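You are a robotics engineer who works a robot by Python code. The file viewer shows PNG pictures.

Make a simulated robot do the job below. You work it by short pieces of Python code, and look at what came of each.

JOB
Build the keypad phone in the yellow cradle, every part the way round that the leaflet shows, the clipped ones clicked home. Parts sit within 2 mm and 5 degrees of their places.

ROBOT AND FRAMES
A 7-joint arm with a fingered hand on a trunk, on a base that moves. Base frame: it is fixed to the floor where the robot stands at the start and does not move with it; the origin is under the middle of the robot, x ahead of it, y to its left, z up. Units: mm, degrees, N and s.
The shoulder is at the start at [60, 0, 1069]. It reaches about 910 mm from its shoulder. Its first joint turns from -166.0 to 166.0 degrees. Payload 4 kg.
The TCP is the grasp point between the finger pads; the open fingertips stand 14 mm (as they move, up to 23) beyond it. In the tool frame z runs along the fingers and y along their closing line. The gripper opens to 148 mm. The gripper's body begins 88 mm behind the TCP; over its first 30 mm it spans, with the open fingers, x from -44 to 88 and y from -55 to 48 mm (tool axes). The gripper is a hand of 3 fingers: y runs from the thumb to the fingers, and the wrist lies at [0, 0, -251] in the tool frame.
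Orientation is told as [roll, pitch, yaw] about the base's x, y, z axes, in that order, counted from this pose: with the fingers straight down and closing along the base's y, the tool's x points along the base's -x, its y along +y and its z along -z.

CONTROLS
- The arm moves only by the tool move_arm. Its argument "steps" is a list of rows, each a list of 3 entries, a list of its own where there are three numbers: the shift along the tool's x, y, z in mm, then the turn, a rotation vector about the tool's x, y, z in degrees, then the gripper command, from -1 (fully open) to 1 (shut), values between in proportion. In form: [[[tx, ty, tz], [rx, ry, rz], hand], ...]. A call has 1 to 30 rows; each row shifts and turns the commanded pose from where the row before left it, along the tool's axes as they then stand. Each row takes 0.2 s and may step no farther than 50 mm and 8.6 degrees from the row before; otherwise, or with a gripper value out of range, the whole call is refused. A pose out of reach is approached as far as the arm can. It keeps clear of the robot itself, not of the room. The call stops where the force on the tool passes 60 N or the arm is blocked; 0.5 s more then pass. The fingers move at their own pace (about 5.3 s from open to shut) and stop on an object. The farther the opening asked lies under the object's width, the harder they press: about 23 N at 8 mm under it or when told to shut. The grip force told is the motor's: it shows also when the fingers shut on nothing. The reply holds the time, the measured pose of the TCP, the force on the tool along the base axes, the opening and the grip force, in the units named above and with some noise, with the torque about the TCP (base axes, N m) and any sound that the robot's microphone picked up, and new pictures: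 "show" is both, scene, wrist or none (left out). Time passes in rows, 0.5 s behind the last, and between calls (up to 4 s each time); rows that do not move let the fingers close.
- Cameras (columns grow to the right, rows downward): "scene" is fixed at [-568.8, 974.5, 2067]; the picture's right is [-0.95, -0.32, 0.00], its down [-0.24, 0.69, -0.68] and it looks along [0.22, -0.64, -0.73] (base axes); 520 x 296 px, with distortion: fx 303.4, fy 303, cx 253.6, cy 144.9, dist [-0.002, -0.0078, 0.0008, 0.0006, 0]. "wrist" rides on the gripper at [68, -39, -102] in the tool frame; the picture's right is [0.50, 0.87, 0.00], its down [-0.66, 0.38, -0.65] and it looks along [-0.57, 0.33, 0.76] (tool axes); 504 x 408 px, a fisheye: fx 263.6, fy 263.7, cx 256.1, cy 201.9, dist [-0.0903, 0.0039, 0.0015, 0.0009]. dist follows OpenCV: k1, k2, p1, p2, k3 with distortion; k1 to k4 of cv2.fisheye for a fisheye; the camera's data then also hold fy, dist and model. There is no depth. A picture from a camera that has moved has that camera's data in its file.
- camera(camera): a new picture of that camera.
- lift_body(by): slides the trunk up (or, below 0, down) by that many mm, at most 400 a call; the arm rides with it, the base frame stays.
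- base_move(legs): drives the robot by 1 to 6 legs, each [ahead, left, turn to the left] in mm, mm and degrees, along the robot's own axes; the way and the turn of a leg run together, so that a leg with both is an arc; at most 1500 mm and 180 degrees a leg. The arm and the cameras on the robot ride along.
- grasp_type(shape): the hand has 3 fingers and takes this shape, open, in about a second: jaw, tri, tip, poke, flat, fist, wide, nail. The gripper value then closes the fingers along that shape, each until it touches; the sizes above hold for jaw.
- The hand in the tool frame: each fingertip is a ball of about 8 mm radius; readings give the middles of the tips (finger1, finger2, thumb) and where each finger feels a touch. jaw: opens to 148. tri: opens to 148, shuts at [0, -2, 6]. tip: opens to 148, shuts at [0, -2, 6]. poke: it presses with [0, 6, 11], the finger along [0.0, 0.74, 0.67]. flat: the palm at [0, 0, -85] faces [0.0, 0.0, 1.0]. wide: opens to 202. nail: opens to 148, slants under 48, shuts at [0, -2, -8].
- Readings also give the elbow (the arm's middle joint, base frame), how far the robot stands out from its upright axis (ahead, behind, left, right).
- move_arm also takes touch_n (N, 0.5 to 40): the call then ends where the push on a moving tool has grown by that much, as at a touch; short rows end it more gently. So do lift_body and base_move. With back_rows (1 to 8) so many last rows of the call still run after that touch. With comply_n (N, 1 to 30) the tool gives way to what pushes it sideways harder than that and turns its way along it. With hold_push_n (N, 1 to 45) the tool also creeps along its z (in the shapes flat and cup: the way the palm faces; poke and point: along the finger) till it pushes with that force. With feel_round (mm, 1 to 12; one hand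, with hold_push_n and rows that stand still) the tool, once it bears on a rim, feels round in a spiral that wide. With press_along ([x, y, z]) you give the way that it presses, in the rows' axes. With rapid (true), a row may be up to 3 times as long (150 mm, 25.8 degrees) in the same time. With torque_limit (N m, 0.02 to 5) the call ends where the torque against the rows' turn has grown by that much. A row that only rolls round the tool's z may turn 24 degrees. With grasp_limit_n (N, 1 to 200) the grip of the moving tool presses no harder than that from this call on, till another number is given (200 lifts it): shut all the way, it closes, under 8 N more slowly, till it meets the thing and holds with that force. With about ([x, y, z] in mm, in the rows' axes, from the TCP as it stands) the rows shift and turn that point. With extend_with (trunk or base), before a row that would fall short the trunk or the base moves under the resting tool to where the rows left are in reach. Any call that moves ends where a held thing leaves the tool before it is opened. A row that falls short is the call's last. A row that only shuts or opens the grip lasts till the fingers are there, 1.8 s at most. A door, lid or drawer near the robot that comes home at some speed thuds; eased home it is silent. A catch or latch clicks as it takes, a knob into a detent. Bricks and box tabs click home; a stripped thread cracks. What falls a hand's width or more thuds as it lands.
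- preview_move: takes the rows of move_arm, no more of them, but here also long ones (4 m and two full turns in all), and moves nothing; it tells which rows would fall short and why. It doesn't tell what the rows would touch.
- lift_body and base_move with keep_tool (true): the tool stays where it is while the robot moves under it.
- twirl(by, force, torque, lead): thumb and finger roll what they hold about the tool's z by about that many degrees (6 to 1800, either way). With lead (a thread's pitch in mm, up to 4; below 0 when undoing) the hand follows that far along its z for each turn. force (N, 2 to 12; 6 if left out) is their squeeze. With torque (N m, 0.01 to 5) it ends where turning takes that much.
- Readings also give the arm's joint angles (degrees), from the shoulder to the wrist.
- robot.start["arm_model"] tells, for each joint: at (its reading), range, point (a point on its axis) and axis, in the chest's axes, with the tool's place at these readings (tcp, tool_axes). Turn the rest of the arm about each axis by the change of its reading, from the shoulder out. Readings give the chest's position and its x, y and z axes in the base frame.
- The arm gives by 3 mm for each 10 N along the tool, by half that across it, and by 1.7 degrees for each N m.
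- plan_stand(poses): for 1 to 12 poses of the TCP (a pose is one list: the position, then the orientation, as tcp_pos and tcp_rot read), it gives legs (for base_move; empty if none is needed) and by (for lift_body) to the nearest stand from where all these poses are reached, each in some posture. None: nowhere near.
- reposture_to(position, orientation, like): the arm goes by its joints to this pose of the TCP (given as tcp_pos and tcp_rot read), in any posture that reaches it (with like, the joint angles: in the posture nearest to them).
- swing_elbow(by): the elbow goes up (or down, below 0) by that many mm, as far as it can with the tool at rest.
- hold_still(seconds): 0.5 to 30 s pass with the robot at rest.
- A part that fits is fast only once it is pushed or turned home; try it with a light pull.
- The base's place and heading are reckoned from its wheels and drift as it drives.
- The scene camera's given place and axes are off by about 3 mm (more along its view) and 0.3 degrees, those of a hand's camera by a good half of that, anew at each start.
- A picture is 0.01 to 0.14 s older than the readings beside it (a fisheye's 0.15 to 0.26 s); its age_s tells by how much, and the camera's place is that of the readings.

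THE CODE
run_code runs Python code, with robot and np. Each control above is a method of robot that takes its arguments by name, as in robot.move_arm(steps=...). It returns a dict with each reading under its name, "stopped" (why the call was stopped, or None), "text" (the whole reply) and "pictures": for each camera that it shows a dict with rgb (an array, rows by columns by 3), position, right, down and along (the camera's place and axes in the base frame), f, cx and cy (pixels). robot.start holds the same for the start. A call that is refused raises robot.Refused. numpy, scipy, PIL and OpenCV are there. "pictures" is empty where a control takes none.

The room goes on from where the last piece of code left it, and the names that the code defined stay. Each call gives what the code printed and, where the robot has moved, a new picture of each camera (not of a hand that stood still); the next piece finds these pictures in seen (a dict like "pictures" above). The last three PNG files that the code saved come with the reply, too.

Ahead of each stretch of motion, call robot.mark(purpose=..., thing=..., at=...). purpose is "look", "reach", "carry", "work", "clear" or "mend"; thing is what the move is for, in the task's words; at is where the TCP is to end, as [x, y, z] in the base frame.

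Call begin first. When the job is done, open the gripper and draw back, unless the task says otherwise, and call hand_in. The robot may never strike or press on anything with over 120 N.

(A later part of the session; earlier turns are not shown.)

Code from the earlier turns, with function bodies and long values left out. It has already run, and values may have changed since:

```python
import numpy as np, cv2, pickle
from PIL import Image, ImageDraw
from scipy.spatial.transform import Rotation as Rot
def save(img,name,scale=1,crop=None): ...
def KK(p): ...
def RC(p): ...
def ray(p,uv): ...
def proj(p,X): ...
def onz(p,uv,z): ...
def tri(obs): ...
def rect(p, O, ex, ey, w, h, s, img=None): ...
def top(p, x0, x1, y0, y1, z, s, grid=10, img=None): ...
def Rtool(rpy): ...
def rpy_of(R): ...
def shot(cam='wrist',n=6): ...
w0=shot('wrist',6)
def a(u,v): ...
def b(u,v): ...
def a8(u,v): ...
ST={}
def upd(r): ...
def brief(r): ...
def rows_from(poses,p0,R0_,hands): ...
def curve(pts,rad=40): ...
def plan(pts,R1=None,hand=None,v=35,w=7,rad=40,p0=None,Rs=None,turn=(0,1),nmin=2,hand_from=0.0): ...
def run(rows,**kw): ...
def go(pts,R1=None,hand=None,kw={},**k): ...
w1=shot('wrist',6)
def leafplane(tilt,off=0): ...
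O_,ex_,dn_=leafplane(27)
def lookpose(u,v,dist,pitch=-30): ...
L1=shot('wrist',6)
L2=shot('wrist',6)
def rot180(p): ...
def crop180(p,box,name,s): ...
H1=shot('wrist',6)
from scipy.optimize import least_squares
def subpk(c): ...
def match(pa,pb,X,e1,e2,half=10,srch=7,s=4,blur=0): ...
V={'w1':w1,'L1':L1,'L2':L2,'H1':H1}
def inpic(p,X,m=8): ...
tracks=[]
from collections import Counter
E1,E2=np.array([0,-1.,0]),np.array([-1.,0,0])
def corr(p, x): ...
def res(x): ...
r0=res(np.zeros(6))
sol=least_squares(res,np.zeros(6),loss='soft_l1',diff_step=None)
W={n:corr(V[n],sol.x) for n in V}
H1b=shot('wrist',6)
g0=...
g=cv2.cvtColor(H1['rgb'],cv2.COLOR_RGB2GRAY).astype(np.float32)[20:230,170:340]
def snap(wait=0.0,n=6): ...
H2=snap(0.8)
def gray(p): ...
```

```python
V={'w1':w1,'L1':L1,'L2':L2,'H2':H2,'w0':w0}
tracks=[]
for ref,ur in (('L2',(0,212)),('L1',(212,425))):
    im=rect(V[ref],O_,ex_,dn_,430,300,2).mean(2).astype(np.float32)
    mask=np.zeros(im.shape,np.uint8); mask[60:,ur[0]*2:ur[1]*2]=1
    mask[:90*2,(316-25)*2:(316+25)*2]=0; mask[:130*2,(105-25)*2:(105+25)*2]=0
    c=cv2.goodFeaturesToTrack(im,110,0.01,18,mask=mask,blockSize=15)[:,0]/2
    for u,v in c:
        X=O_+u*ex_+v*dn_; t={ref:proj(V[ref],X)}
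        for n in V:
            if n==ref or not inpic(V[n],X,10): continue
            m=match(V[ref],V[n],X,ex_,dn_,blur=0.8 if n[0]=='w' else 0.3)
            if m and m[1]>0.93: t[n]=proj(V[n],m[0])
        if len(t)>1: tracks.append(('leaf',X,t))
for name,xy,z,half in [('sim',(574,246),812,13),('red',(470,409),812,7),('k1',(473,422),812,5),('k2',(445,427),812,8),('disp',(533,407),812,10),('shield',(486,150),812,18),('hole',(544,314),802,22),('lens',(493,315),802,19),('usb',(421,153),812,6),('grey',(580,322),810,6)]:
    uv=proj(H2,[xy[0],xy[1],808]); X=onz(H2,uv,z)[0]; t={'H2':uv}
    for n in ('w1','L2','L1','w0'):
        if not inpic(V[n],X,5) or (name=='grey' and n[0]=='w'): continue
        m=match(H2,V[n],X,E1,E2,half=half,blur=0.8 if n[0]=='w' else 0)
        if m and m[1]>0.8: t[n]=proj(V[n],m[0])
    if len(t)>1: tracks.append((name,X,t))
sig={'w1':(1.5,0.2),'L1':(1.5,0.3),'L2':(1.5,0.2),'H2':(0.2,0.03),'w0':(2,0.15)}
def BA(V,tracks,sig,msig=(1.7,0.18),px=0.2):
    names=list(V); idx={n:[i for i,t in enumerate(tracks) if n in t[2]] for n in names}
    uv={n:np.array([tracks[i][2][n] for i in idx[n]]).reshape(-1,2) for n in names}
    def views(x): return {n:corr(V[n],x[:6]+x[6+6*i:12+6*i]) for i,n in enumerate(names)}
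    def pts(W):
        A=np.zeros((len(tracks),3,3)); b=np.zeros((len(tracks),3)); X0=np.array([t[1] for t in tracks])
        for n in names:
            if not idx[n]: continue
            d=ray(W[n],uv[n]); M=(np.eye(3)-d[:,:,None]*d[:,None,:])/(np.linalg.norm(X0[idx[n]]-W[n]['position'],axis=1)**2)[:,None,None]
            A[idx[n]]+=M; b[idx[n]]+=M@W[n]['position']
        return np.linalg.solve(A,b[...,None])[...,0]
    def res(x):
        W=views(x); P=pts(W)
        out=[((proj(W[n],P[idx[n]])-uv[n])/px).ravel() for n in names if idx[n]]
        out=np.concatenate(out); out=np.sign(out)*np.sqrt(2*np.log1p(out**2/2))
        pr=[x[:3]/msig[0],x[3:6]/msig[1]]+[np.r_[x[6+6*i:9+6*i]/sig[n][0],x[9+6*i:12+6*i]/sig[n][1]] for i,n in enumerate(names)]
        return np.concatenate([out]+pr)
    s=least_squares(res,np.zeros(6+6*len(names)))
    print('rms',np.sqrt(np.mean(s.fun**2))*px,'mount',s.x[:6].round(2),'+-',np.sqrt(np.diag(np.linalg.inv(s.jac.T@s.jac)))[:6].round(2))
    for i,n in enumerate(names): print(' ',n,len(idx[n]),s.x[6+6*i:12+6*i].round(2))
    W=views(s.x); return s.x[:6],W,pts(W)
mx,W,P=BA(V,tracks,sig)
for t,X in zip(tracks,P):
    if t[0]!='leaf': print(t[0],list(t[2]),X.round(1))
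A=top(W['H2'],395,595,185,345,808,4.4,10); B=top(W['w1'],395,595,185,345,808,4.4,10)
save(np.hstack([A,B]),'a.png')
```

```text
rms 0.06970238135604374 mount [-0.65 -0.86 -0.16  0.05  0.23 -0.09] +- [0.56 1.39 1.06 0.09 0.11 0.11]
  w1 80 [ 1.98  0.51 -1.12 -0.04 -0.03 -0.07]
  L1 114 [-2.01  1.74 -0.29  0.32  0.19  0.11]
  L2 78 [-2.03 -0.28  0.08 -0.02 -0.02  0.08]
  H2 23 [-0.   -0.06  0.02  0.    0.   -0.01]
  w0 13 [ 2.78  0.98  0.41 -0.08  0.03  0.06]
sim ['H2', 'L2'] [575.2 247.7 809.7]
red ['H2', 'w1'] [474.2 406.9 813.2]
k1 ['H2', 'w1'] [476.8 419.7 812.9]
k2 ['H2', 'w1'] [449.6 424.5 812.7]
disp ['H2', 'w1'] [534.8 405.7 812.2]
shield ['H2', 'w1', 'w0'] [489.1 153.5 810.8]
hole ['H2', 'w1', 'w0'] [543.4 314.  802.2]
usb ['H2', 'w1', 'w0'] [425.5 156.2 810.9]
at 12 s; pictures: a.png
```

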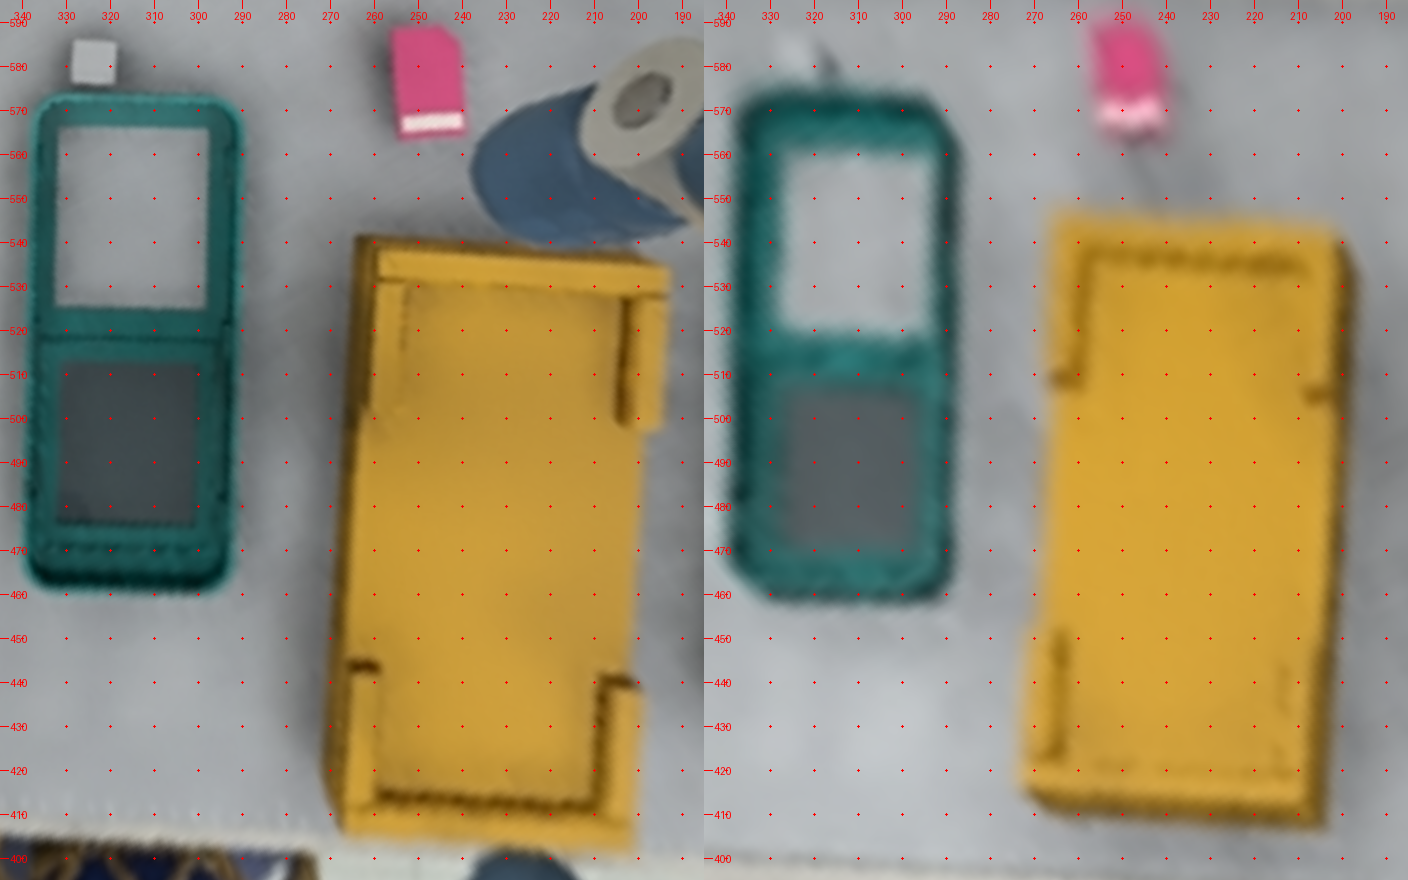

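```python
MOUNT=mx.copy()
def toolcam(p):
    q=dict(p); q['position']=np.array([68,-39.26,-101.8]); 
    q['right']=np.array([0.5,0.866,0]); q['down']=np.array([-0.6558,0.3786,-0.6534]); q['along']=np.array([-0.5659,0.3267,0.757]); return corr(q,MOUNT)
tc=toolcam(H2)
def onplane(p,uv,n,d0):
    d=ray(p,uv); o=np.asarray(p['position']); n=np.array(n,float)
    return o+d*((d0-o@n)/(d@n))[:,None]
print('r=56',onplane(tc,[(136,139),(79,182)],[1,0,0],9.5).round(1))
print('r=82',onplane(tc,[(97,123),(84,178)],[1,0,0],9.5).round(1))
def circ(p,X,r,n=40):
    d=np.array(X,float)-p['position']; D=np.linalg.norm(d); d/=D; e1=np.cross(d,[0.3,0.2,1]); e1/=np.linalg.norm(e1); e2=np.cross(d,e1)
    t=np.linspace(0,2*np.pi,n); rr=r/np.sqrt(1-(r/D)**2)
    return np.array(X)+rr*(np.cos(t)[:,None]*e1+np.sin(t)[:,None]*e2)
def overlay(p,polys,box,s,name=None,rot=False,gain=1.0,gam=1.0):
    im=Image.fromarray(np.clip(255*(np.asarray(p['rgb'])*gain/255)**gam,0,255).astype(np.uint8)).crop(box); im=im.resize((int(im.width*s),int(im.height*s)),Image.LANCZOS)
    d=ImageDraw.Draw(im); cols=[(255,0,0),(0,255,0),(255,0,255),(0,0,255),(255,255,0),(0,255,255)]
    for i,P in enumerate(polys):
        u=(proj(p,P)+.5-np.array(box[:2]))*s-.5
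        d.line([tuple(x) for x in u],fill=cols[i%6],width=1)
    if rot: im=im.rotate(180)
    if name: im.save(name)
    return np.asarray(im)
AV=np.array([-0.866025,0.5,0]); BV=np.array([0.5,0.866025,0]); ZV=np.array([0,0,1.])
def ideal(r,z=6): return np.array([[.866025*r,.5*r,z],[-.866025*r,.5*r,z],[0,-r,z]])
overlay(tc,[circ(tc,t,8) for t in ideal(56)],(100,90,410,300),4.5,'a.png');
```

```text
r=56 [[  9.5 -60.1 -16.2]
 [  9.5 -68.1 -49.3]]
r=82 [[  9.5 -79.9 -16.7]
 [  9.5 -67.4 -46.8]]
at 12 s; pictures: a.png
```

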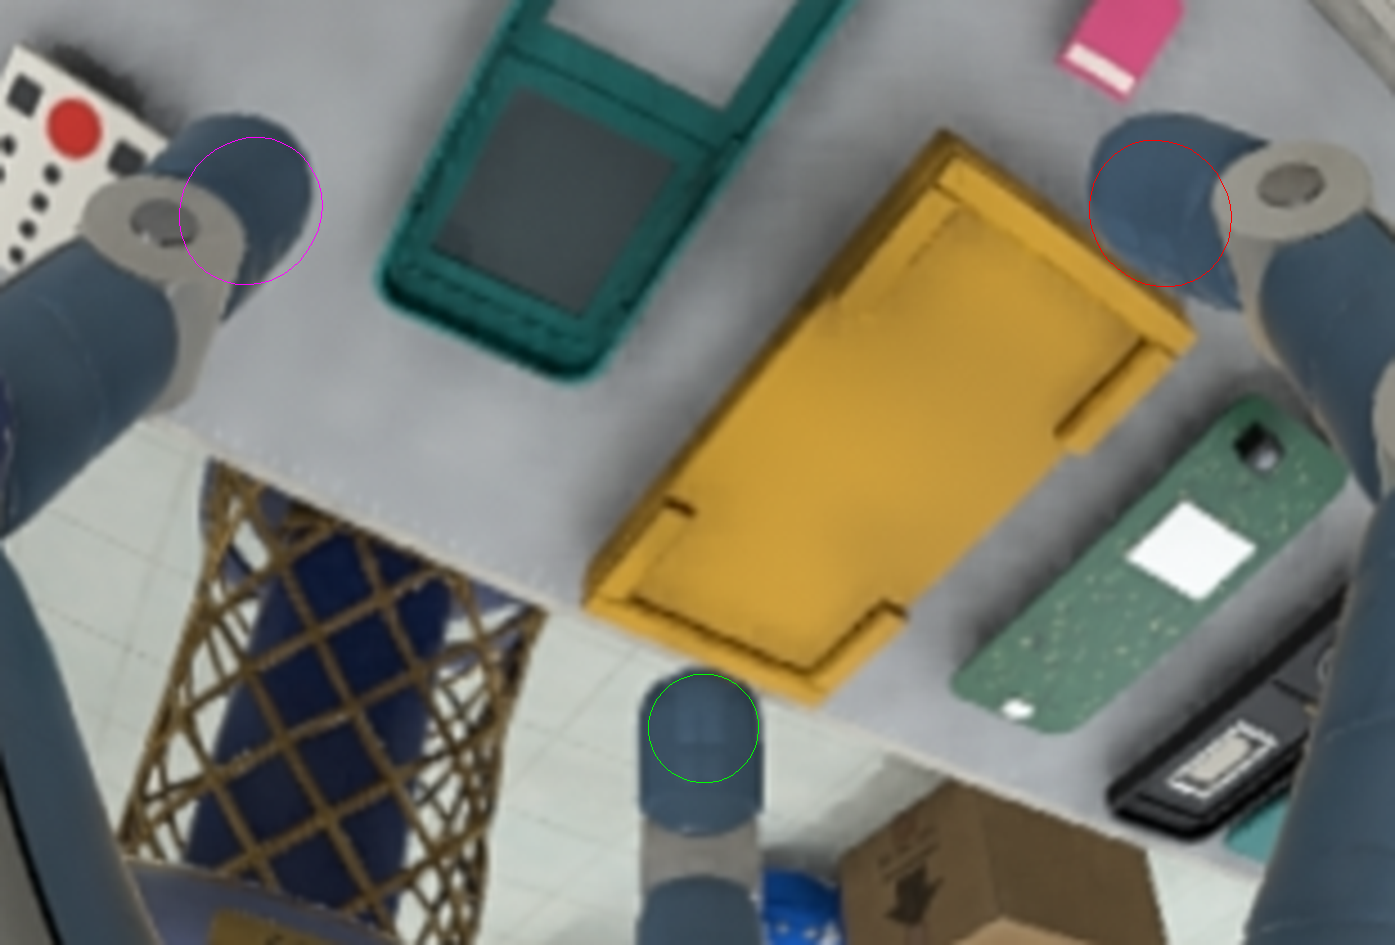

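```python
def Rpin(psi,tau=0): return Rot.from_euler('z',psi,degrees=True).as_matrix()@Rot.from_euler('y',-tau,degrees=True).as_matrix()@Rtool([0,0,-30])
def hand_r(r): return 1-2*(r-8)/74.
def pinch_off(r): return -0.5*r*AV+6*ZV
def tcp_for(c,R,r): return np.array(c,float)-R@pinch_off(r)
def still(n=2,h=None): return [[[0,0,0],[0,0,0],float(ST['h'] if h is None else h)] for i in range(n)]
def gos(pts,R1=None,hand=None,kw={},**k):
    rows=plan(pts,R1,hand,**k); rows+=still(min(2,30-len(rows)),rows[-1][2]); return run(rows,**kw)
Rg=Rpin(-181.3,10)
pA=tcp_for([515.5,315.5,831],Rg,37.2)
print(pA,[(pA+Rg@t).round(1) for t in ideal(42)])
robot.mark(purpose='reach',thing='front shell',at=(pA-[0,0,21]).round().tolist())
gos([pA],Rg,hand=hand_r(42),v=20)
G1=snap()
save(top(corr(G1,MOUNT),395,600,185,365,808,5,10),'a.png')
```

```text
[498.22891774 315.89193193 840.13870149] [array([517. , 279.1, 830.6]), array([455.8, 316.9, 841.5]), array([518.7, 351.8, 830.6])]
stopped=None; time_s=14.2; tcp_pos=[498.5, 314.5, 840.9]; tcp_rot=[4.9, -8.3, 148.4]; wrist_force=[-0.7, 0.3, 0.4]; mean force=[-0.24, 0.27, -0.14]; wrist_torque=[0.02, -0.03, 0.03]; width=67.7; grip_force=0.1; shape=jaw; fingertips=[[35.7, 21.4, 6.0], [-36.5, 20.6, 6.6], [-0.2, -41.8, 6.3]]; joint angles=[-54.2, 71.6, -76.1, 99.0, 67.2, 81.6, 82.0]; joints allow a turn about the tool's z of=[90.0, -350.0]
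cam [594.4 314.  928.4] in tool [  68.45  -41.24 -102.31]
at 14 s; pictures: scene, wrist, a.png
```

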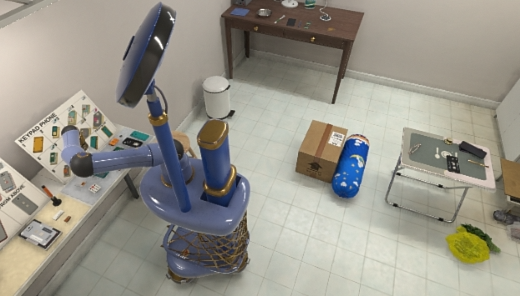

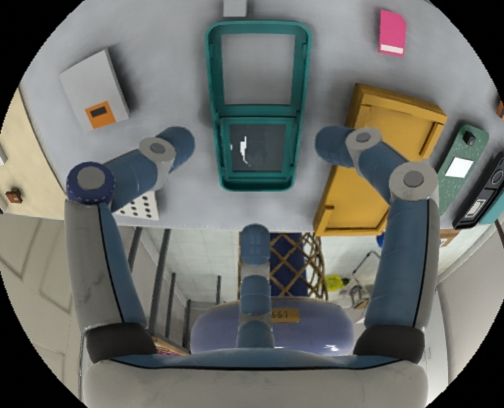

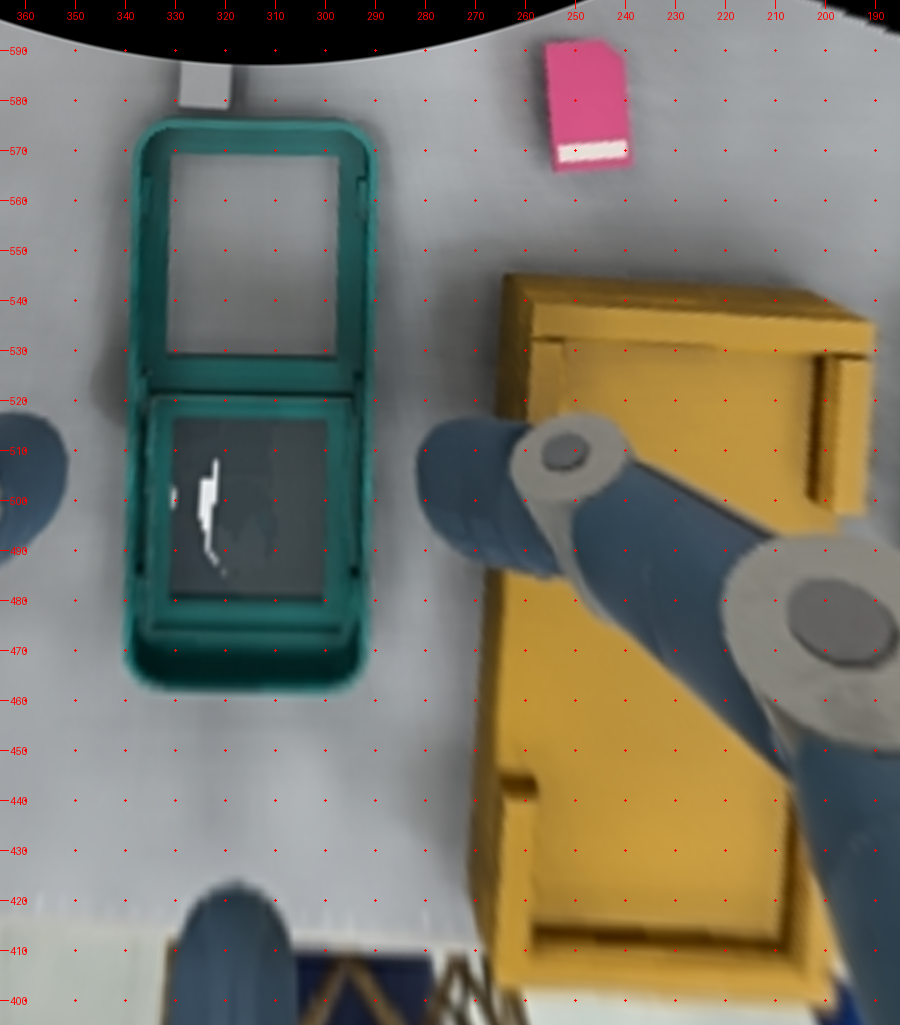

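```python
overlay(G1,[],(190,10,330,200),7,'a.png',gain=1.5,gam=0.8);
overlay(G1,[],(305,70,465,245),7,'b.png',gain=1.1);
save(rect(L1,O_+215*ex_+45*dn_,ex_,dn_,200,80,7.5),'c.png')
```

```text
at 14 s; pictures: a.png, b.png, c.png
```

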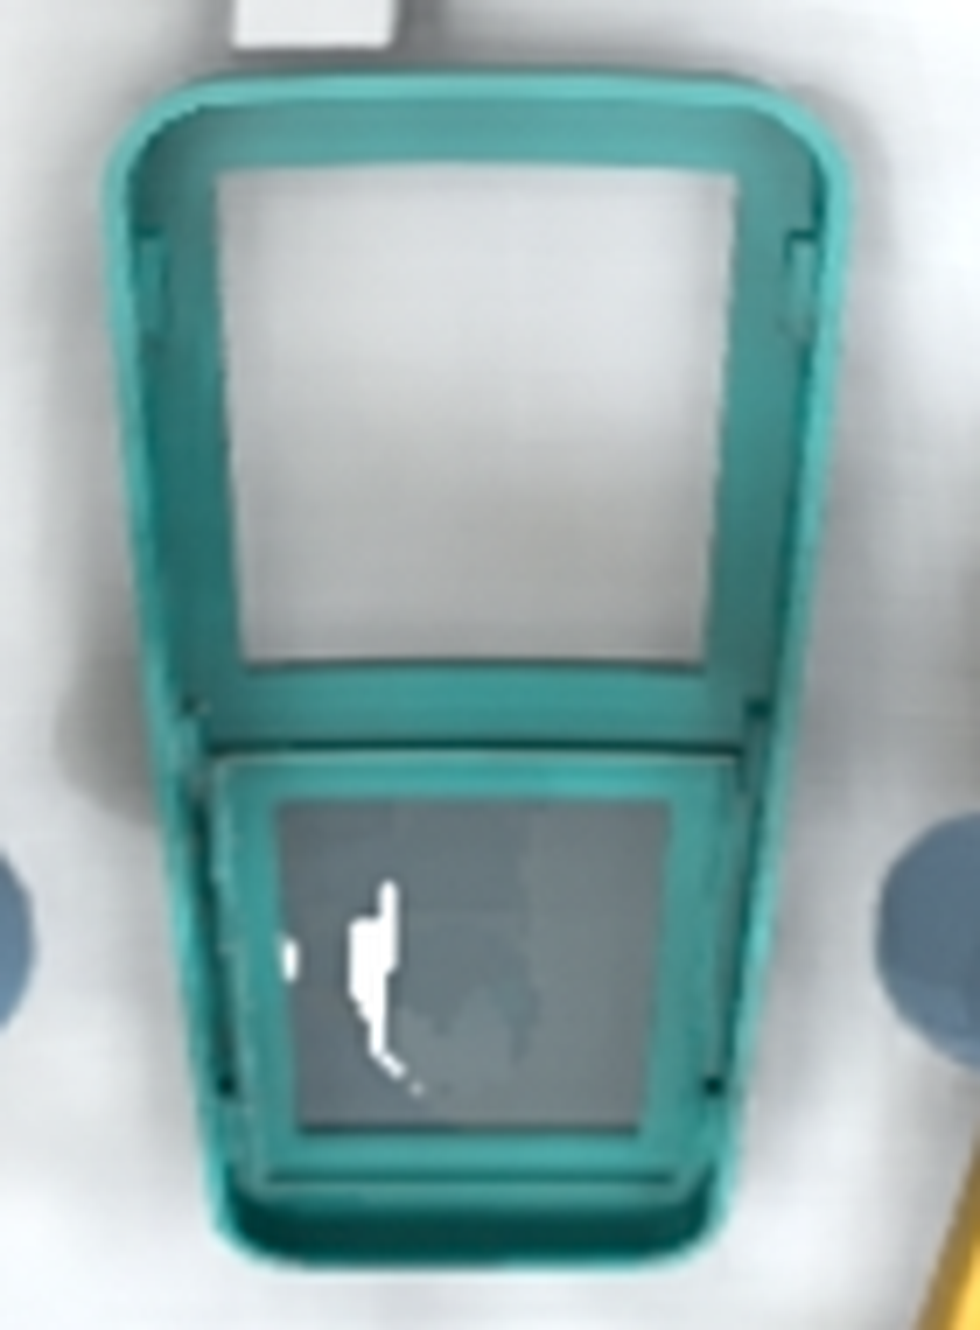

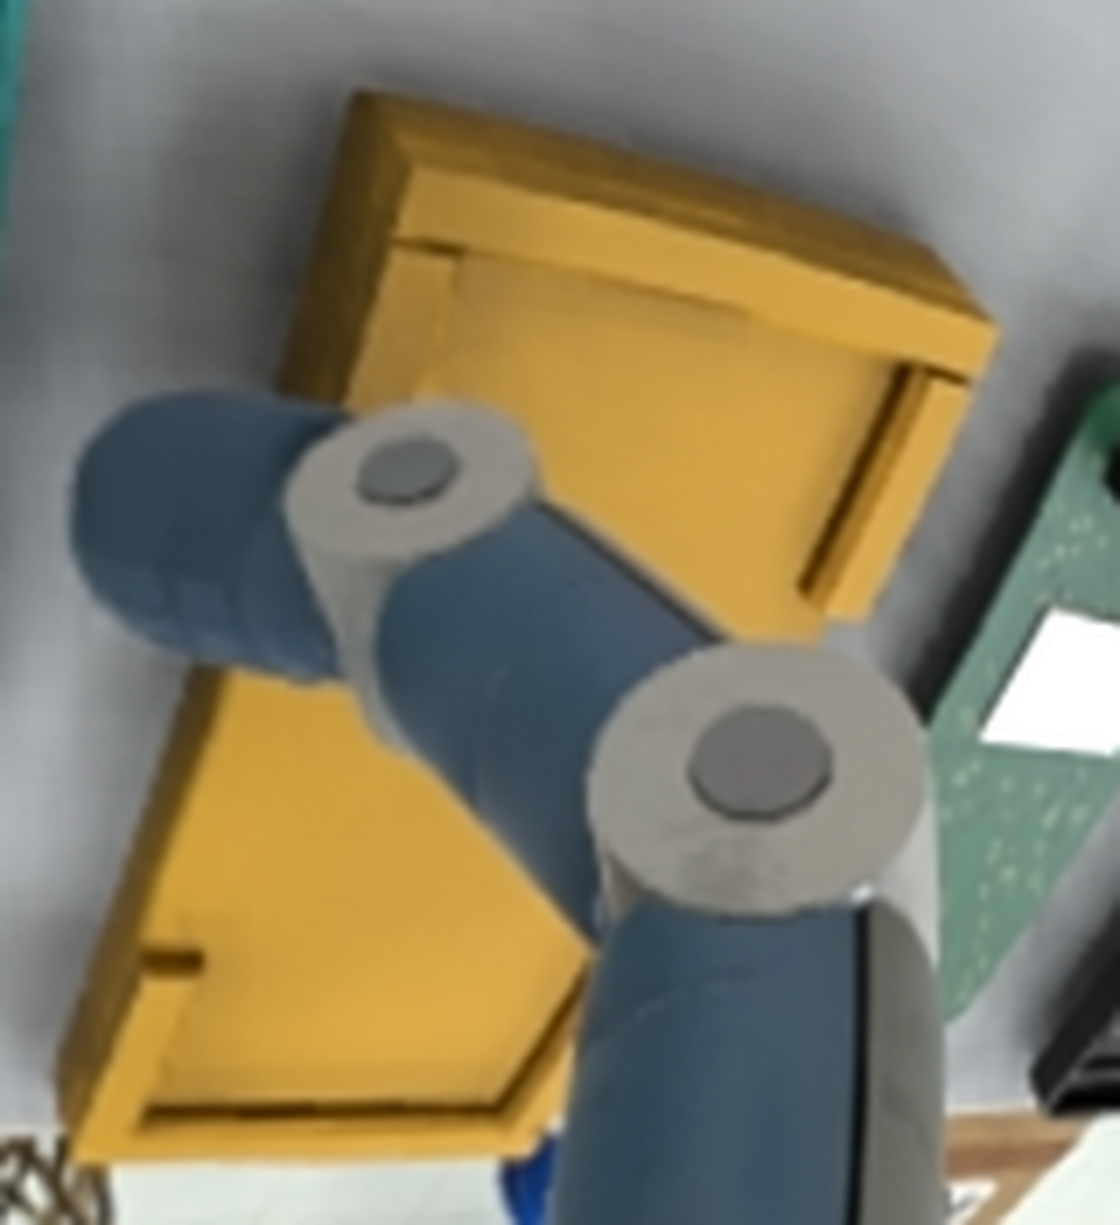

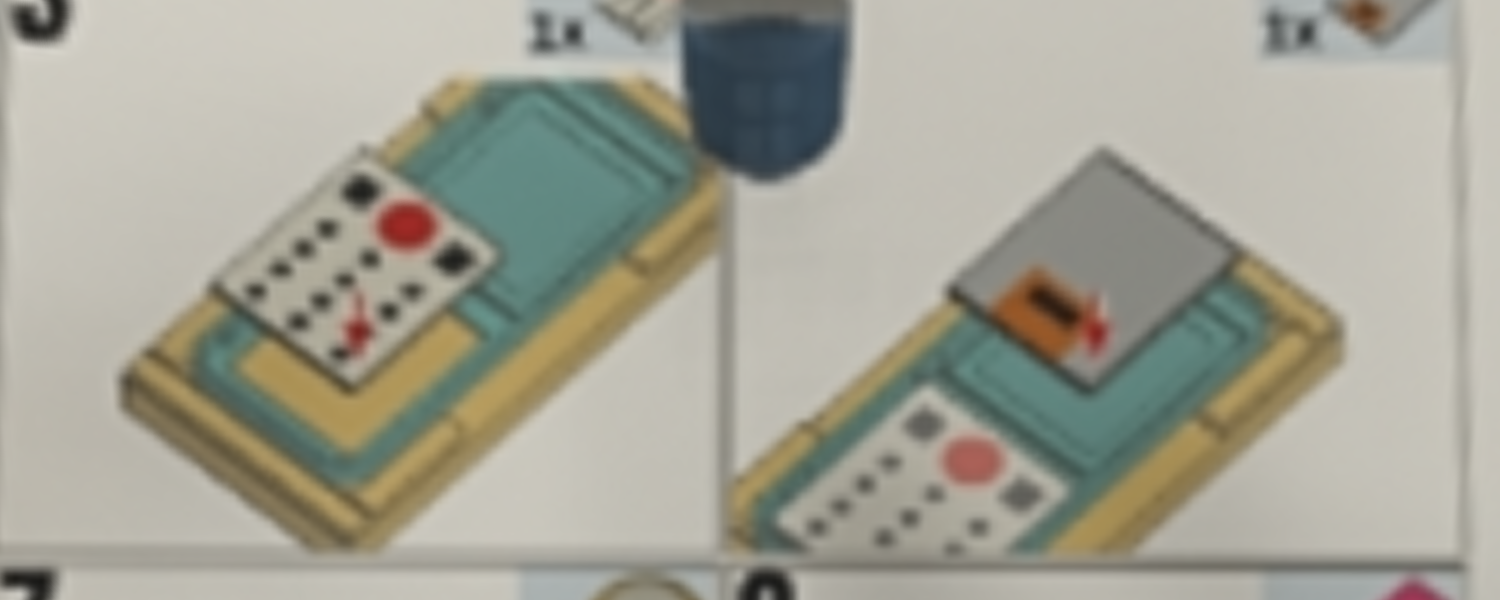

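```python
lib3=r'''
PAR={}; PRI={}; VIEW={}; OBS={}; PLACE={}; MODEL={}
def setp(n,v,s): PAR[n]=np.atleast_1d(np.array(v,float)); PRI[n]=(PAR[n].copy(),np.broadcast_to(np.array(s,float),PAR[n].shape).copy())
def addview(n,p,s=(1.0,0.15)):
    VIEW[n]=p; setp('v:'+n,np.zeros(6),[s[0]]*3+[s[1]]*3)
def cam(n): return corr(VIEW[n],PAR['mount']+PAR['v:'+n])
def dims(m): return {k.split('.')[1]:v[0] for k,v in PAR.items() if k.startswith(m+'.')}
def setdims(m,**k):
    for a,(v,s) in k.items(): setp(m+'.'+a,v,s)
def place(n,model,x,s): PLACE[n]=model; setp('p:'+n,x,s)
def poseof(n):
    x=PAR['p:'+n]; return x[:3]+[0,0,PAR['zmat'][0]],Rot.from_euler('ZYX',x[3:6],degrees=True).as_matrix()
def toW(n,P): t,R=poseof(n); return np.asarray(P,float)@R.T+t
def toL(n,P): t,R=poseof(n); return (np.asarray(P,float)-t)@R
def box4(E,n,u0,u1,v0,v1,z,c=0.0):
    E[n+'+u']=((u1,v0+c,z),(u1,v1-c,z)); E[n+'-u']=((u0,v0+c,z),(u0,v1-c,z))
    E[n+'+v']=((u0+c,v1,z),(u1-c,v1,z)); E[n+'-v']=((u0+c,v0,z),(u1-c,v0,z))
def ept(e,t):
    t=np.asarray(t,float)[:,None]
    if len(e)==2: return np.array(e[0])*(1-t)+np.array(e[1])*t
    c,r,a0,a1=e; a=np.radians(a0+(a1-a0)*t); return np.array(c)+r*np.hstack([np.cos(a),np.sin(a),0*a])
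def edges(pl): return MODEL[PLACE[pl]](dims(PLACE[pl]))
def fmask(p):
    if 'fmask' in p: return p['fmask']
    m=np.zeros((408,504),np.uint8); t=toolcam(p)
    for tip in p.get('tips',ideal(82)):
        r=np.hypot(*tip[:2]); e=np.r_[tip[:2]/r,0]
        J=[tip+ZV*1.5,e*(r+4+(56-r)*0.25)-16*ZV,e*min(68,68-(56-r)*0.35)-48*ZV,e*38-88*ZV]
        for a,b,rad in zip(J[:-1],J[1:],(9.7,12,14)):
            for s in np.linspace(0,1,12):
                cv2.fillConvexPoly(m,np.round(proj(t,circ(t,a*(1-s)+b*s,rad,16))).astype(np.int32),1)
    m[345:]=1; yy,xx=np.mgrid[:408,:504]; m[np.hypot(xx-256,yy-202)>253]=1; m[:2]=1
    p['fmask']=cv2.dilate(m,np.ones((3,3),np.uint8)); return p['fmask']
def measure(vn,pl,names,w=2.5,thr=2.0,ch=None,block=None):
    p=cam(vn); E=edges(pl); fm=fmask(VIEW[vn]); im=np.asarray(p['rgb'],np.float32)
    if block is not None: fm=fm|block
    for nm in names:
        t0,t1=0,1; pol=0; c_=ch
        if not isinstance(nm,str):
            o=nm; nm=o[0]
            if len(o)>2: t0,t1=o[1:3]
            if len(o) in (2,4): pol=o[-1]
        e=E[nm]; L=np.linalg.norm(np.diff(proj(p,toW(pl,ept(e,np.linspace(t0,t1,20)))),axis=0),axis=1).sum()
        n=max(2,int(L/3)); t=t0+(t1-t0)*(np.arange(n)+.5)/n
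        if len(e)==2 and n>4: t=t[1:-1]
        uv=proj(p,toW(pl,ept(e,t))); tg=proj(p,toW(pl,ept(e,t+1e-3)))-uv; tg/=np.linalg.norm(tg,axis=1)[:,None]; nr=np.c_[-tg[:,1],tg[:,0]]
        # normals point to the local +u or +v side (outwards for arcs)
        if len(e)==2: dloc=np.array([1.,0,0]) if abs(e[1][0]-e[0][0])<=abs(e[1][1]-e[0][1]) else np.array([0,1.,0])
        else: dloc=(ept(e,t)-np.array(e[0]))/e[1]
        nr*=np.sign(((proj(p,toW(pl,ept(e,t)+0.1*dloc))-uv)*nr).sum(1))[:,None]
        s=np.arange(-w-.5,w+.51,0.25); al=np.array([-1.2,-.6,0,.6,1.2])*(1 if len(e)==2 else .6)
        G=(uv[:,None,None]+s[None,:,None,None]*nr[:,None,None]+al[None,None,:,None]*tg[:,None,None]).astype(np.float32)
        pr=cv2.remap(im,G[...,0].reshape(len(t),-1),G[...,1].reshape(len(t),-1),cv2.INTER_CUBIC).reshape(len(t),len(s),len(al),3).mean(2)
        d=pr[:,4:]-pr[:,:-4]; s2=s[2:-2]
        if c_ is not None: g=d@np.array(c_,float); g=g*pol if pol else np.abs(g)
        elif pol: g=pol*(d@np.array([.3,.59,.11]))
        else: g=np.sqrt((d**2).mean(2))
        k=np.argmax(g*np.exp(-0.5*(s2/(w*1.0))**2),1); T=[];U=[];N=[]
        for i,j in enumerate(k):
            while 0<j<len(s2)-1 and max(g[i,j-1],g[i,j+1])>g[i,j]: j+=1 if g[i,j+1]>g[i,j-1] else -1
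            x,y=np.round(uv[i]).astype(int)
            if not(0<j<len(s2)-1) or g[i,j]<thr or not(0<=x<504 and 0<=y<408) or fm[y,x]: continue
            o=s2[j]+0.25*(g[i,j-1]-g[i,j+1])/(2*(g[i,j-1]-2*g[i,j]+g[i,j+1])-1e-9)
            T.append(t[i]);U.append(uv[i]+o*nr[i]);N.append(nr[i])
        key=(vn,pl,nm,t0)
        if len(T)>=2: OBS[key]=(np.array(T),np.array(U),np.array(N))
        else: OBS.pop(key,None)
def eres(keys):
    C={};E={};PO={};out=[]
    for k in keys:
        vn,pl,nm,_=k
        if vn not in C: C[vn]=cam(vn)
        if pl not in E: E[pl]=edges(pl); PO[pl]=poseof(pl)
    byv={}
    for k in keys: byv.setdefault(k[0],[]).append(k)
    R={}
    for vn,ks in byv.items():
        X=np.vstack([ept(E[k[1]][k[2]],OBS[k][0])@PO[k[1]][1].T+PO[k[1]][0] for k in ks]); u=proj(C[vn],X); i=0
        for k in ks:
            T,U,N=OBS[k]; R[k]=((u[i:i+len(T)]-U)*N).sum(1); i+=len(T)
    return [R[k] for k in keys]
def solve(free,sel=None,px=0.3,show=True):
    keys=[k for k in OBS if sel is None or sel(k)]
    names=[n for n in PAR if any(n==f or (f.endswith('*') and n.startswith(f[:-1])) for f in free)]
    sz=np.cumsum([0]+[len(PAR[n]) for n in names])
    mu=np.concatenate([PRI[n][0] for n in names]); sg=np.concatenate([PRI[n][1] for n in names])
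    wt=np.concatenate([np.full(len(OBS[k][0]),min(1,np.sqrt(8/len(OBS[k][0])))) for k in keys])
    def f(y):
        x=mu+y*sg
        for i,n in enumerate(names): PAR[n]=x[sz[i]:sz[i+1]]
        r=np.concatenate(eres(keys))/px
        return np.r_[wt*np.sign(r)*np.sqrt(4*np.log1p(r*r/4)),y]
    def jac(y):
        f0=f(y); return np.stack([(f(y+1e-3*e)-f0)/1e-3 for e in np.eye(len(y))],1)
    s=least_squares(f,(np.concatenate([PAR[n] for n in names])-mu)/sg,jac=jac,max_nfev=25,ftol=1e-5); f(s.x)
    sd=np.sqrt(np.diag(np.linalg.inv(s.jac.T@s.jac)))*sg
    if show:
        r=eres(keys); print('median |r| %.2f px, n %d'%(np.median(np.abs(np.concatenate(r))),len(wt)))
        for i,n in enumerate(names): print('  ',n,PAR[n].round(2),'+-',sd[sz[i]:sz[i+1]].round(2))
        print('   off:',[(k[:3],len(x),round(float(np.median(x)),2)) for k,x in zip(keys,r) if abs(np.median(x))>0.35])
def draw(vn,pls,box,s,name=None,allE=False,**k):
    p=cam(vn); rot=k.pop('rot',False); im=Image.fromarray(overlay(p,[],box,s,**k)); d=ImageDraw.Draw(im)
    cv=lambda u:(u+.5-np.array(box[:2]))*s-.5
    for pl in pls:
        E=edges(pl)
        for nm,e in E.items():
            ks=[q for q in OBS if q[:3]==(vn,pl,nm)]
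            if ks or allE: d.line([tuple(x) for x in cv(proj(p,toW(pl,ept(e,np.linspace(0,1,24)))))],fill=(255,0,0))
            for q in ks:
                for u in cv(OBS[q][1]): d.ellipse([u[0]-1,u[1]-1,u[0]+1,u[1]+1],fill=(0,0,255))
    if rot: im=im.rotate(180)
    if name: im.save(name)
    return np.asarray(im)
def m_cradle(d):
    E={}; A,B,a,b,g,h1,h2=[d[k] for k in 'A B a b g h1 h2'.split()]
    box4(E,'bot',-A,A,-B,B,0); box4(E,'top',-A,A,-B,B,h2); box4(E,'flo',-A,A,-B,B,h1); box4(E,'in',-a,a,-b,b,h1); box4(E,'it',-a-d['c'],a+d['c'],-b-d['c'],b+d['c'],h2)
    for su,nu in((1,'F'),(-1,'N')):
        for sv,nv in((1,'L'),(-1,'R')):
            E['wo'+nu+nv]=((su*g,sv*B,h2),(su*A,sv*B,h2)); E['wi'+nu+nv]=((su*g,sv*b,h1),(su*a,sv*b,h1)); E['wt'+nu+nv]=((su*g,sv*(b+d['c']),h2),(su*a,sv*(b+d['c']),h2))
            E['et'+nu+nv]=((su*g,sv*(b+1.5),h2),(su*g,sv*(B-1),h2)); E['eb'+nu+nv]=((su*g,sv*(b+1),h1),(su*g,sv*(B-1),h1))
    E['midL']=((-g+6,B,h1),(g-6,B,h1)); E['midR']=((-g+6,-B,h1),(g-6,-B,h1))
    return E
def m_shell(d):
    E={}; A,B,h,t,f=[d[k] for k in 'A B h t f'.split()]
    box4(E,'rim',-A,A,-B,B,h,8); box4(E,'rin',-A+t,A-t,-B+t,B-t,h,7); box4(E,'bot',-A,A,-B,B,0,8)
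    box4(E,'ht',d['k0'],d['k1'],-d['kw'],d['kw'],f); box4(E,'hb',d['k0'],d['k1'],-d['kw'],d['kw'],0)
    box4(E,'wt',d['w0'],d['w1'],-d['ww'],d['ww'],f)
    return E
MODEL['cr']=m_cradle; MODEL['sh']=m_shell
'''
open('lib3.py','w').write(lib3); exec(lib3)
np.set_printoptions(suppress=True,linewidth=160)
setp('mount',np.zeros(6),[1.7]*3+[.18]*3); PAR['mount']=MOUNT.copy(); setp('zmat',801,3)
addview('H2',H2); addview('G1',G1); addview('w1',w1,(2,.2)); PAR['v:w1']=np.array([1.98,0.51,-1.12,-0.04,-0.03,-0.07])
PAR['v:G1'][:3]=RC(G1)@np.array([-2.7,0,0])
setdims('cr',A=(64,3),B=(31.5,3),a=(57,3),b=(24.5,3),g=(28.5,3),h1=(8,3),h2=(12,3),c=(1,1))
setdims('sh',A=(56,2),B=(24,2),h=(8,3),t=(1.5,.5),f=(1.5,.5),k0=(-49,2),k1=(-6,2),kw=(17.7,2),w0=(5.5,2),w1=(44,2),ww=(16,2))
place('cr','cr',[476,234.3,0,-3.4,0,0],[9,9,.001,5,.001,.001]); place('sh0','sh',[517,315.4,0,178.7,0,0],[9,9,.001,5,.001,.001])
draw('G1',['cr','sh0'],(190,0,470,250),5,'a.png',allE=True); draw('H2',['cr','sh0'],(170,30,380,260),5,'b.png',allE=True); draw('w1',['cr','sh0'],(225,140,335,250),9,'c.png',allE=True,rot=True);
```

```text
at 14 s; pictures: a.png, b.png, c.png
```

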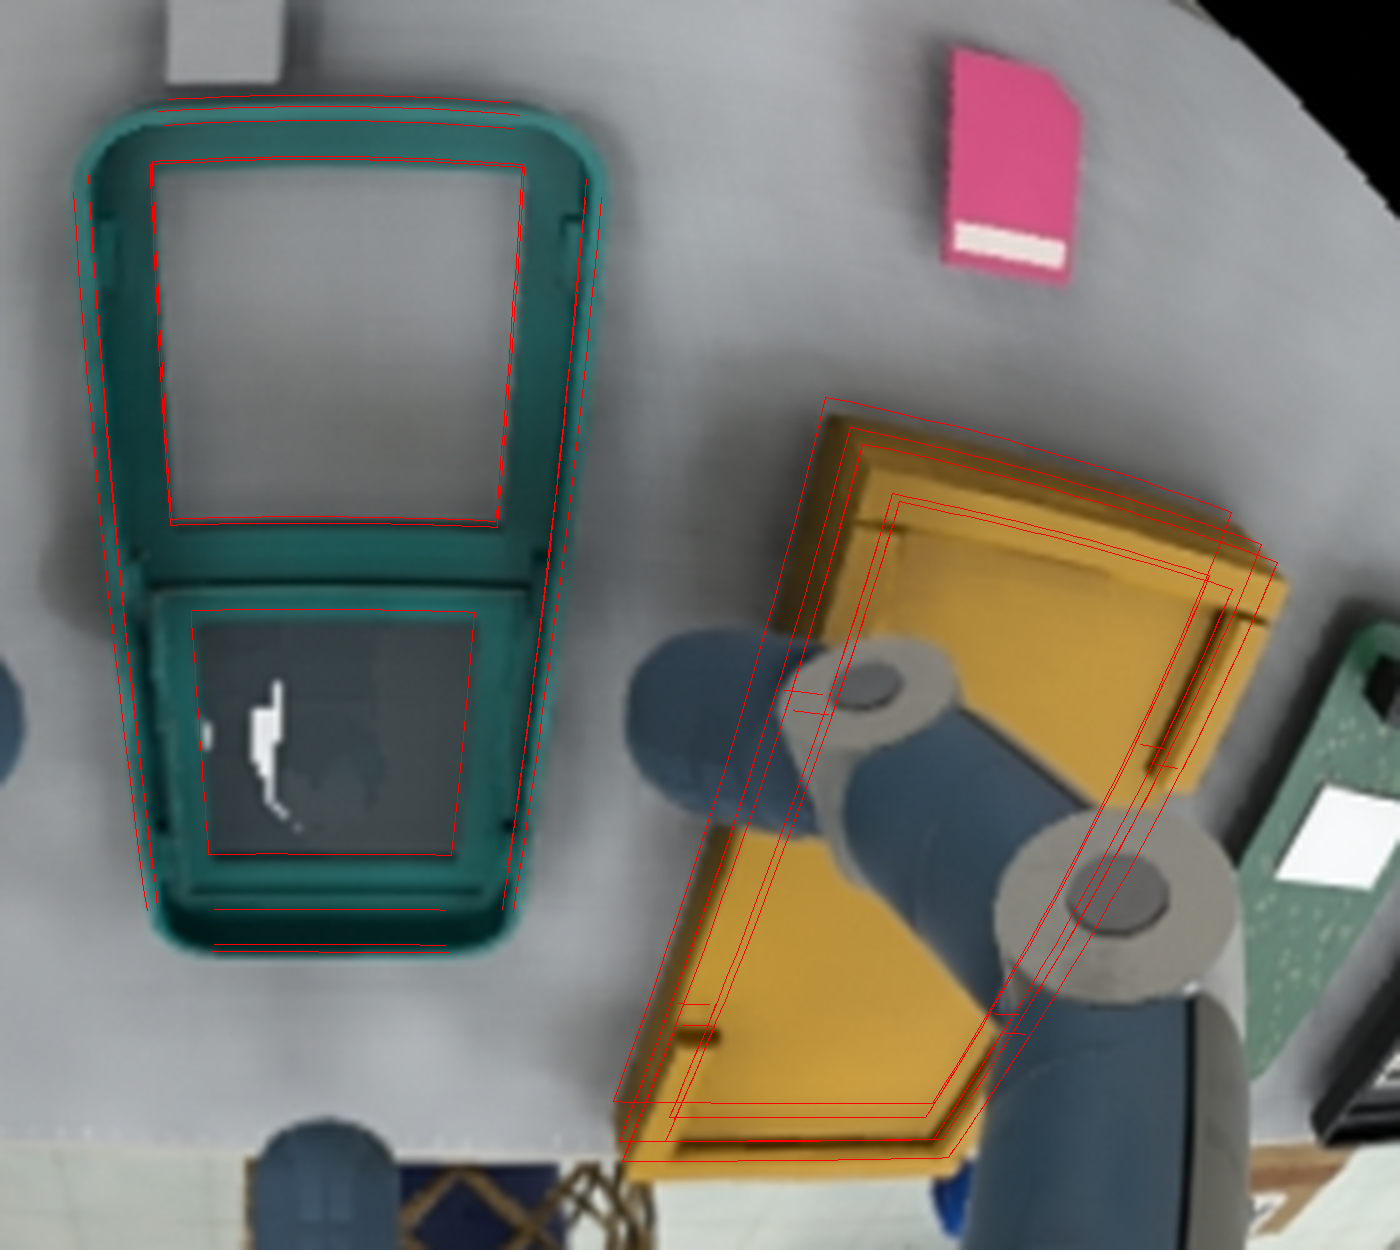

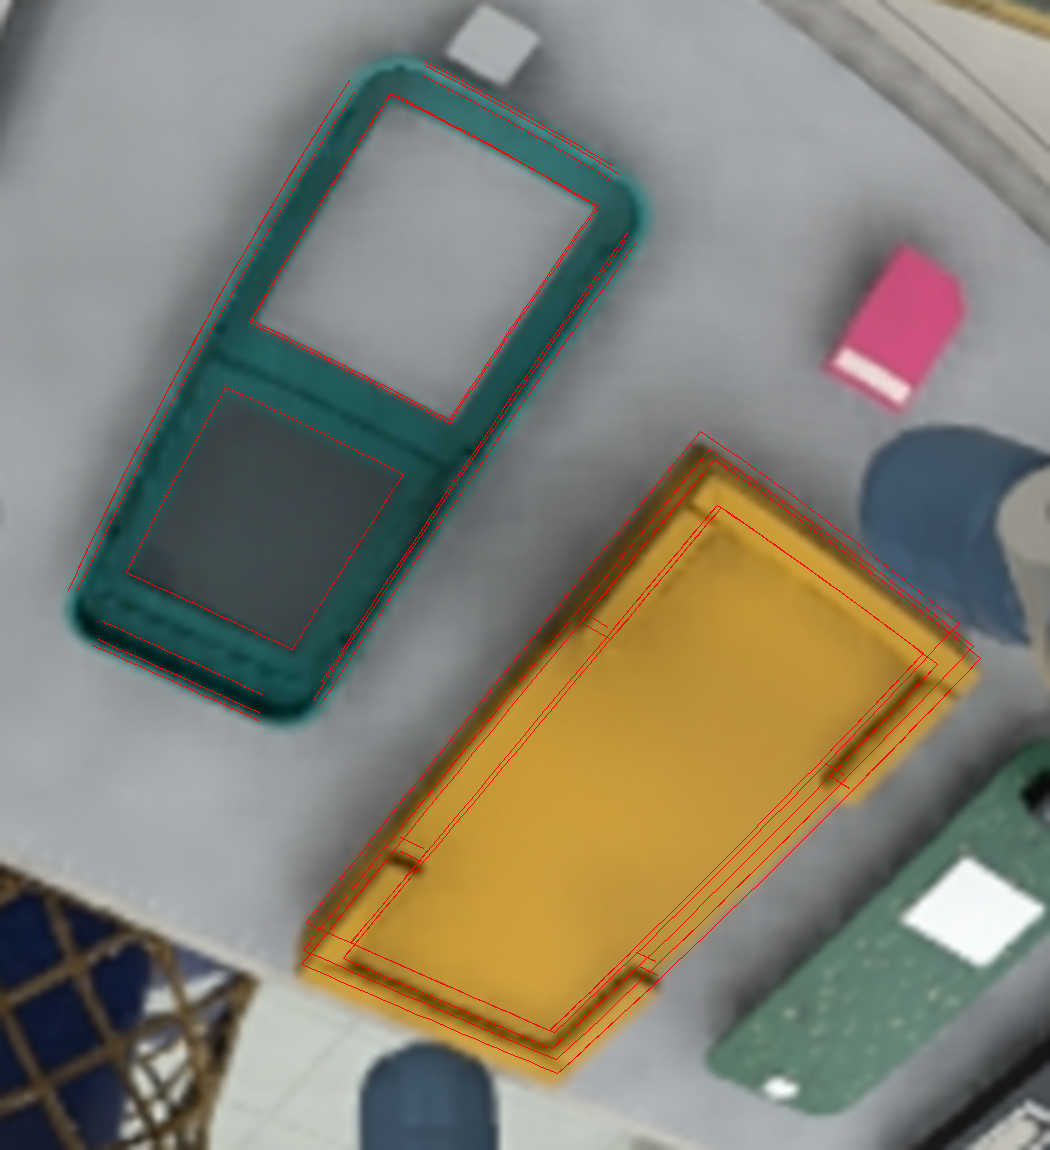

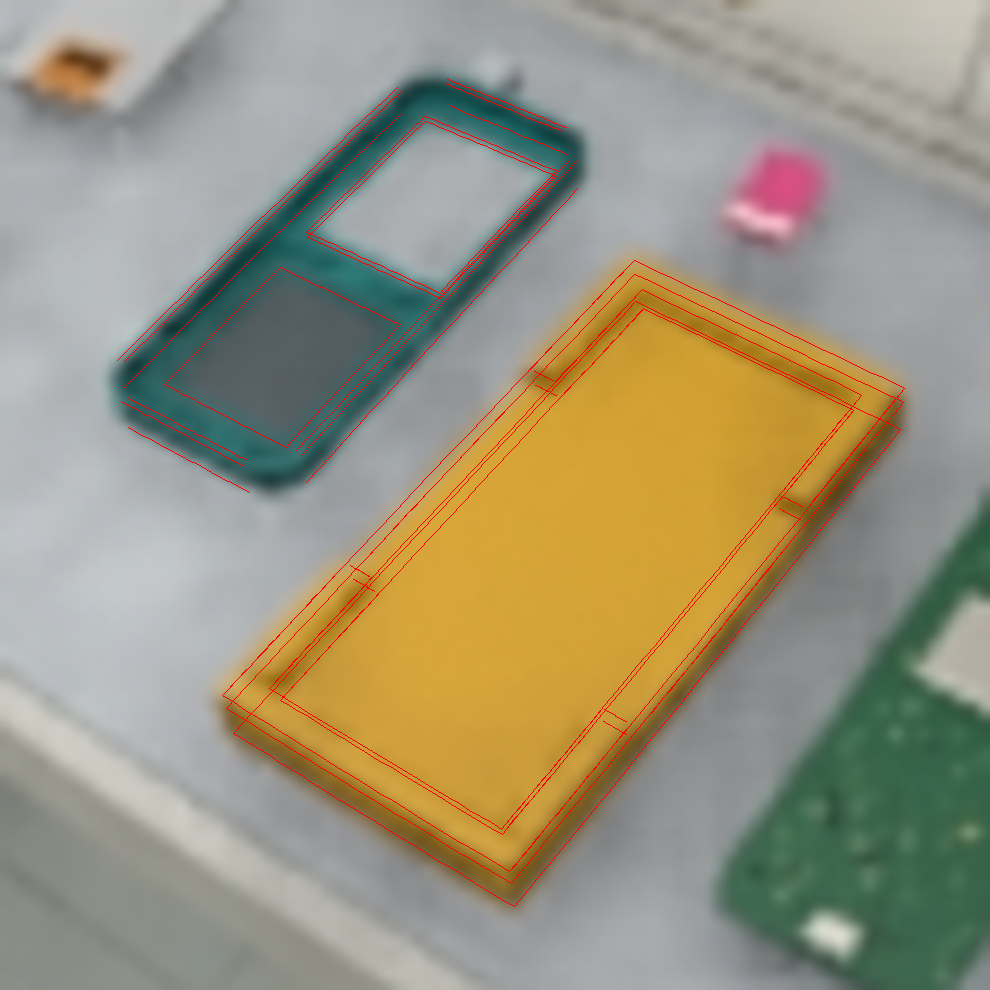

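```python
YEL=(0.7,0.3,-1.0); TEAL=(-1,0.55,0.45)
PAR['cr.h1'][:]=10; PAR['cr.h2'][:]=14.3; PAR['p:cr'][0]=474.8; PAR['v:G1'][:3]=RC(G1)@np.array([-1.8,0,0])
def meas_all(w):
    for v in('H2','G1'):
        measure(v,'cr',[('bot+u',-1),('bot+v',-1),('top-u',1),('woFR',1),('woNR',1),('midR',1)],w,ch=YEL)
        measure(v,'cr',[('top+u',-1),('midL',-1),('woFL',-1),('woNL',-1),('wiFR',1),('wiNR',1),('in-u',1),('etNL',-1),('ebNL',1)],w)
        measure(v,'sh0',[('rim+v',-1),('rim+u',-1),('bot-u',1),('wt+u',1),('wt-u',-1),('wt+v',1),('wt-v',-1)]+([('rim-v',1)] if v=='G1' else [('bot-v',1)]),w,ch=TEAL)
        measure(v,'sh0',[('ht-u',1),('hb+u',-1),('hb+v',-1)]+([('hb-v',1)] if v=='G1' else [('ht-v',1)]),w)
    measure('w1','cr',[('bot-u',1),('bot-v',1),('top+u',-1),('woFL',-1),('woNL',-1),('midL',-1)],min(w,2),ch=YEL)
    measure('w1','cr',[('top-u',1),('midR',1),('woFR',1),('woNR',1)],min(w,2))
    measure('w1','sh0',[('bot+u',1),('bot+v',1),('rim-u',-1),('rim-v',-1),('hb-u',1),('ht+u',-1),('hb-v',1),('ht+v',-1)],min(w,2))
import time; t=time.time()
for w in (3,2):
    meas_all(w); solve(['mount','zmat','v:*','p:*','cr.*','sh.*'],show=w==2)
print(time.time()-t)
draw('G1',['cr','sh0'],(190,0,470,250),5,'a.png'); draw('H2',['cr','sh0'],(170,30,380,260),5,'b.png');
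for n in('H2','G1'): print(n,cam(n)['position']-corr(VIEW[n],PAR['mount'])['position'])
```

```text
median |r| 0.12 px, n 903
   mount [ 0.18 -1.14 -0.64 -0.08  0.1   0.07] +- [1.06 1.31 1.45 0.11 0.14 0.15]
   zmat [803.65] +- [1.78]
   v:H2 [ 0.1  -1.92 -0.86 -0.14  0.16  0.01] +- [0.77 0.73 0.73 0.11 0.11 0.1 ]
   v:G1 [-0.21  0.66  0.61  0.05 -0.17 -0.02] +- [0.76 0.74 0.72 0.1  0.11 0.1 ]
   v:w1 [ 0.24  3.   -0.01  0.06  0.14  0.11] +- [1.72 1.51 1.78 0.14 0.14 0.13]
   cr.A [63.83] +- [0.41]
   cr.B [31.75] +- [0.21]
   cr.a [57.46] +- [0.41]
   cr.b [24.98] +- [0.2]
   cr.g [28.7] +- [0.25]
   cr.h1 [8.69] +- [0.17]
   cr.h2 [13.1] +- [0.16]
   cr.c [1.] +- [1.]
   sh.A [55.67] +- [0.37]
   sh.B [24.03] +- [0.16]
   sh.h [7.33] +- [0.28]
   sh.t [1.5] +- [0.5]
   sh.f [0.86] +- [0.27]
   sh.k0 [-48.49] +- [0.33]
   sh.k1 [-6.82] +- [0.15]
   sh.kw [17.52] +- [0.12]
   sh.w0 [5.7] +- [0.17]
   sh.w1 [43.72] +- [0.35]
   sh.ww [16.02] +- [0.11]
   p:cr [476.95 234.66  -0.    -3.66  -0.     0.  ] +- [0.97 0.98 0.   0.2  0.   0.  ]
   p:sh0 [519.3  314.98   0.   178.65   0.    -0.  ] +- [1.07 1.06 0.   0.19 0.   0.  ]
   off: [(('H2', 'cr', 'bot+u'), 9, 0.4), (('H2', 'cr', 'etNL'), 2, -0.48), (('H2', 'sh0', 'bot-u'), 12, 0.64), (('G1', 'cr', 'ebNL'), 2, 0.61), (('w1', 'cr', 'bot-v'), 20, -0.81)]
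1.0866260528564453
H2 [ 1.8098874   0.8939864  -0.60008299]
G1 [-0.88727418  0.227721    0.115211  ]
at 14 s; pictures: a.png, b.png
```

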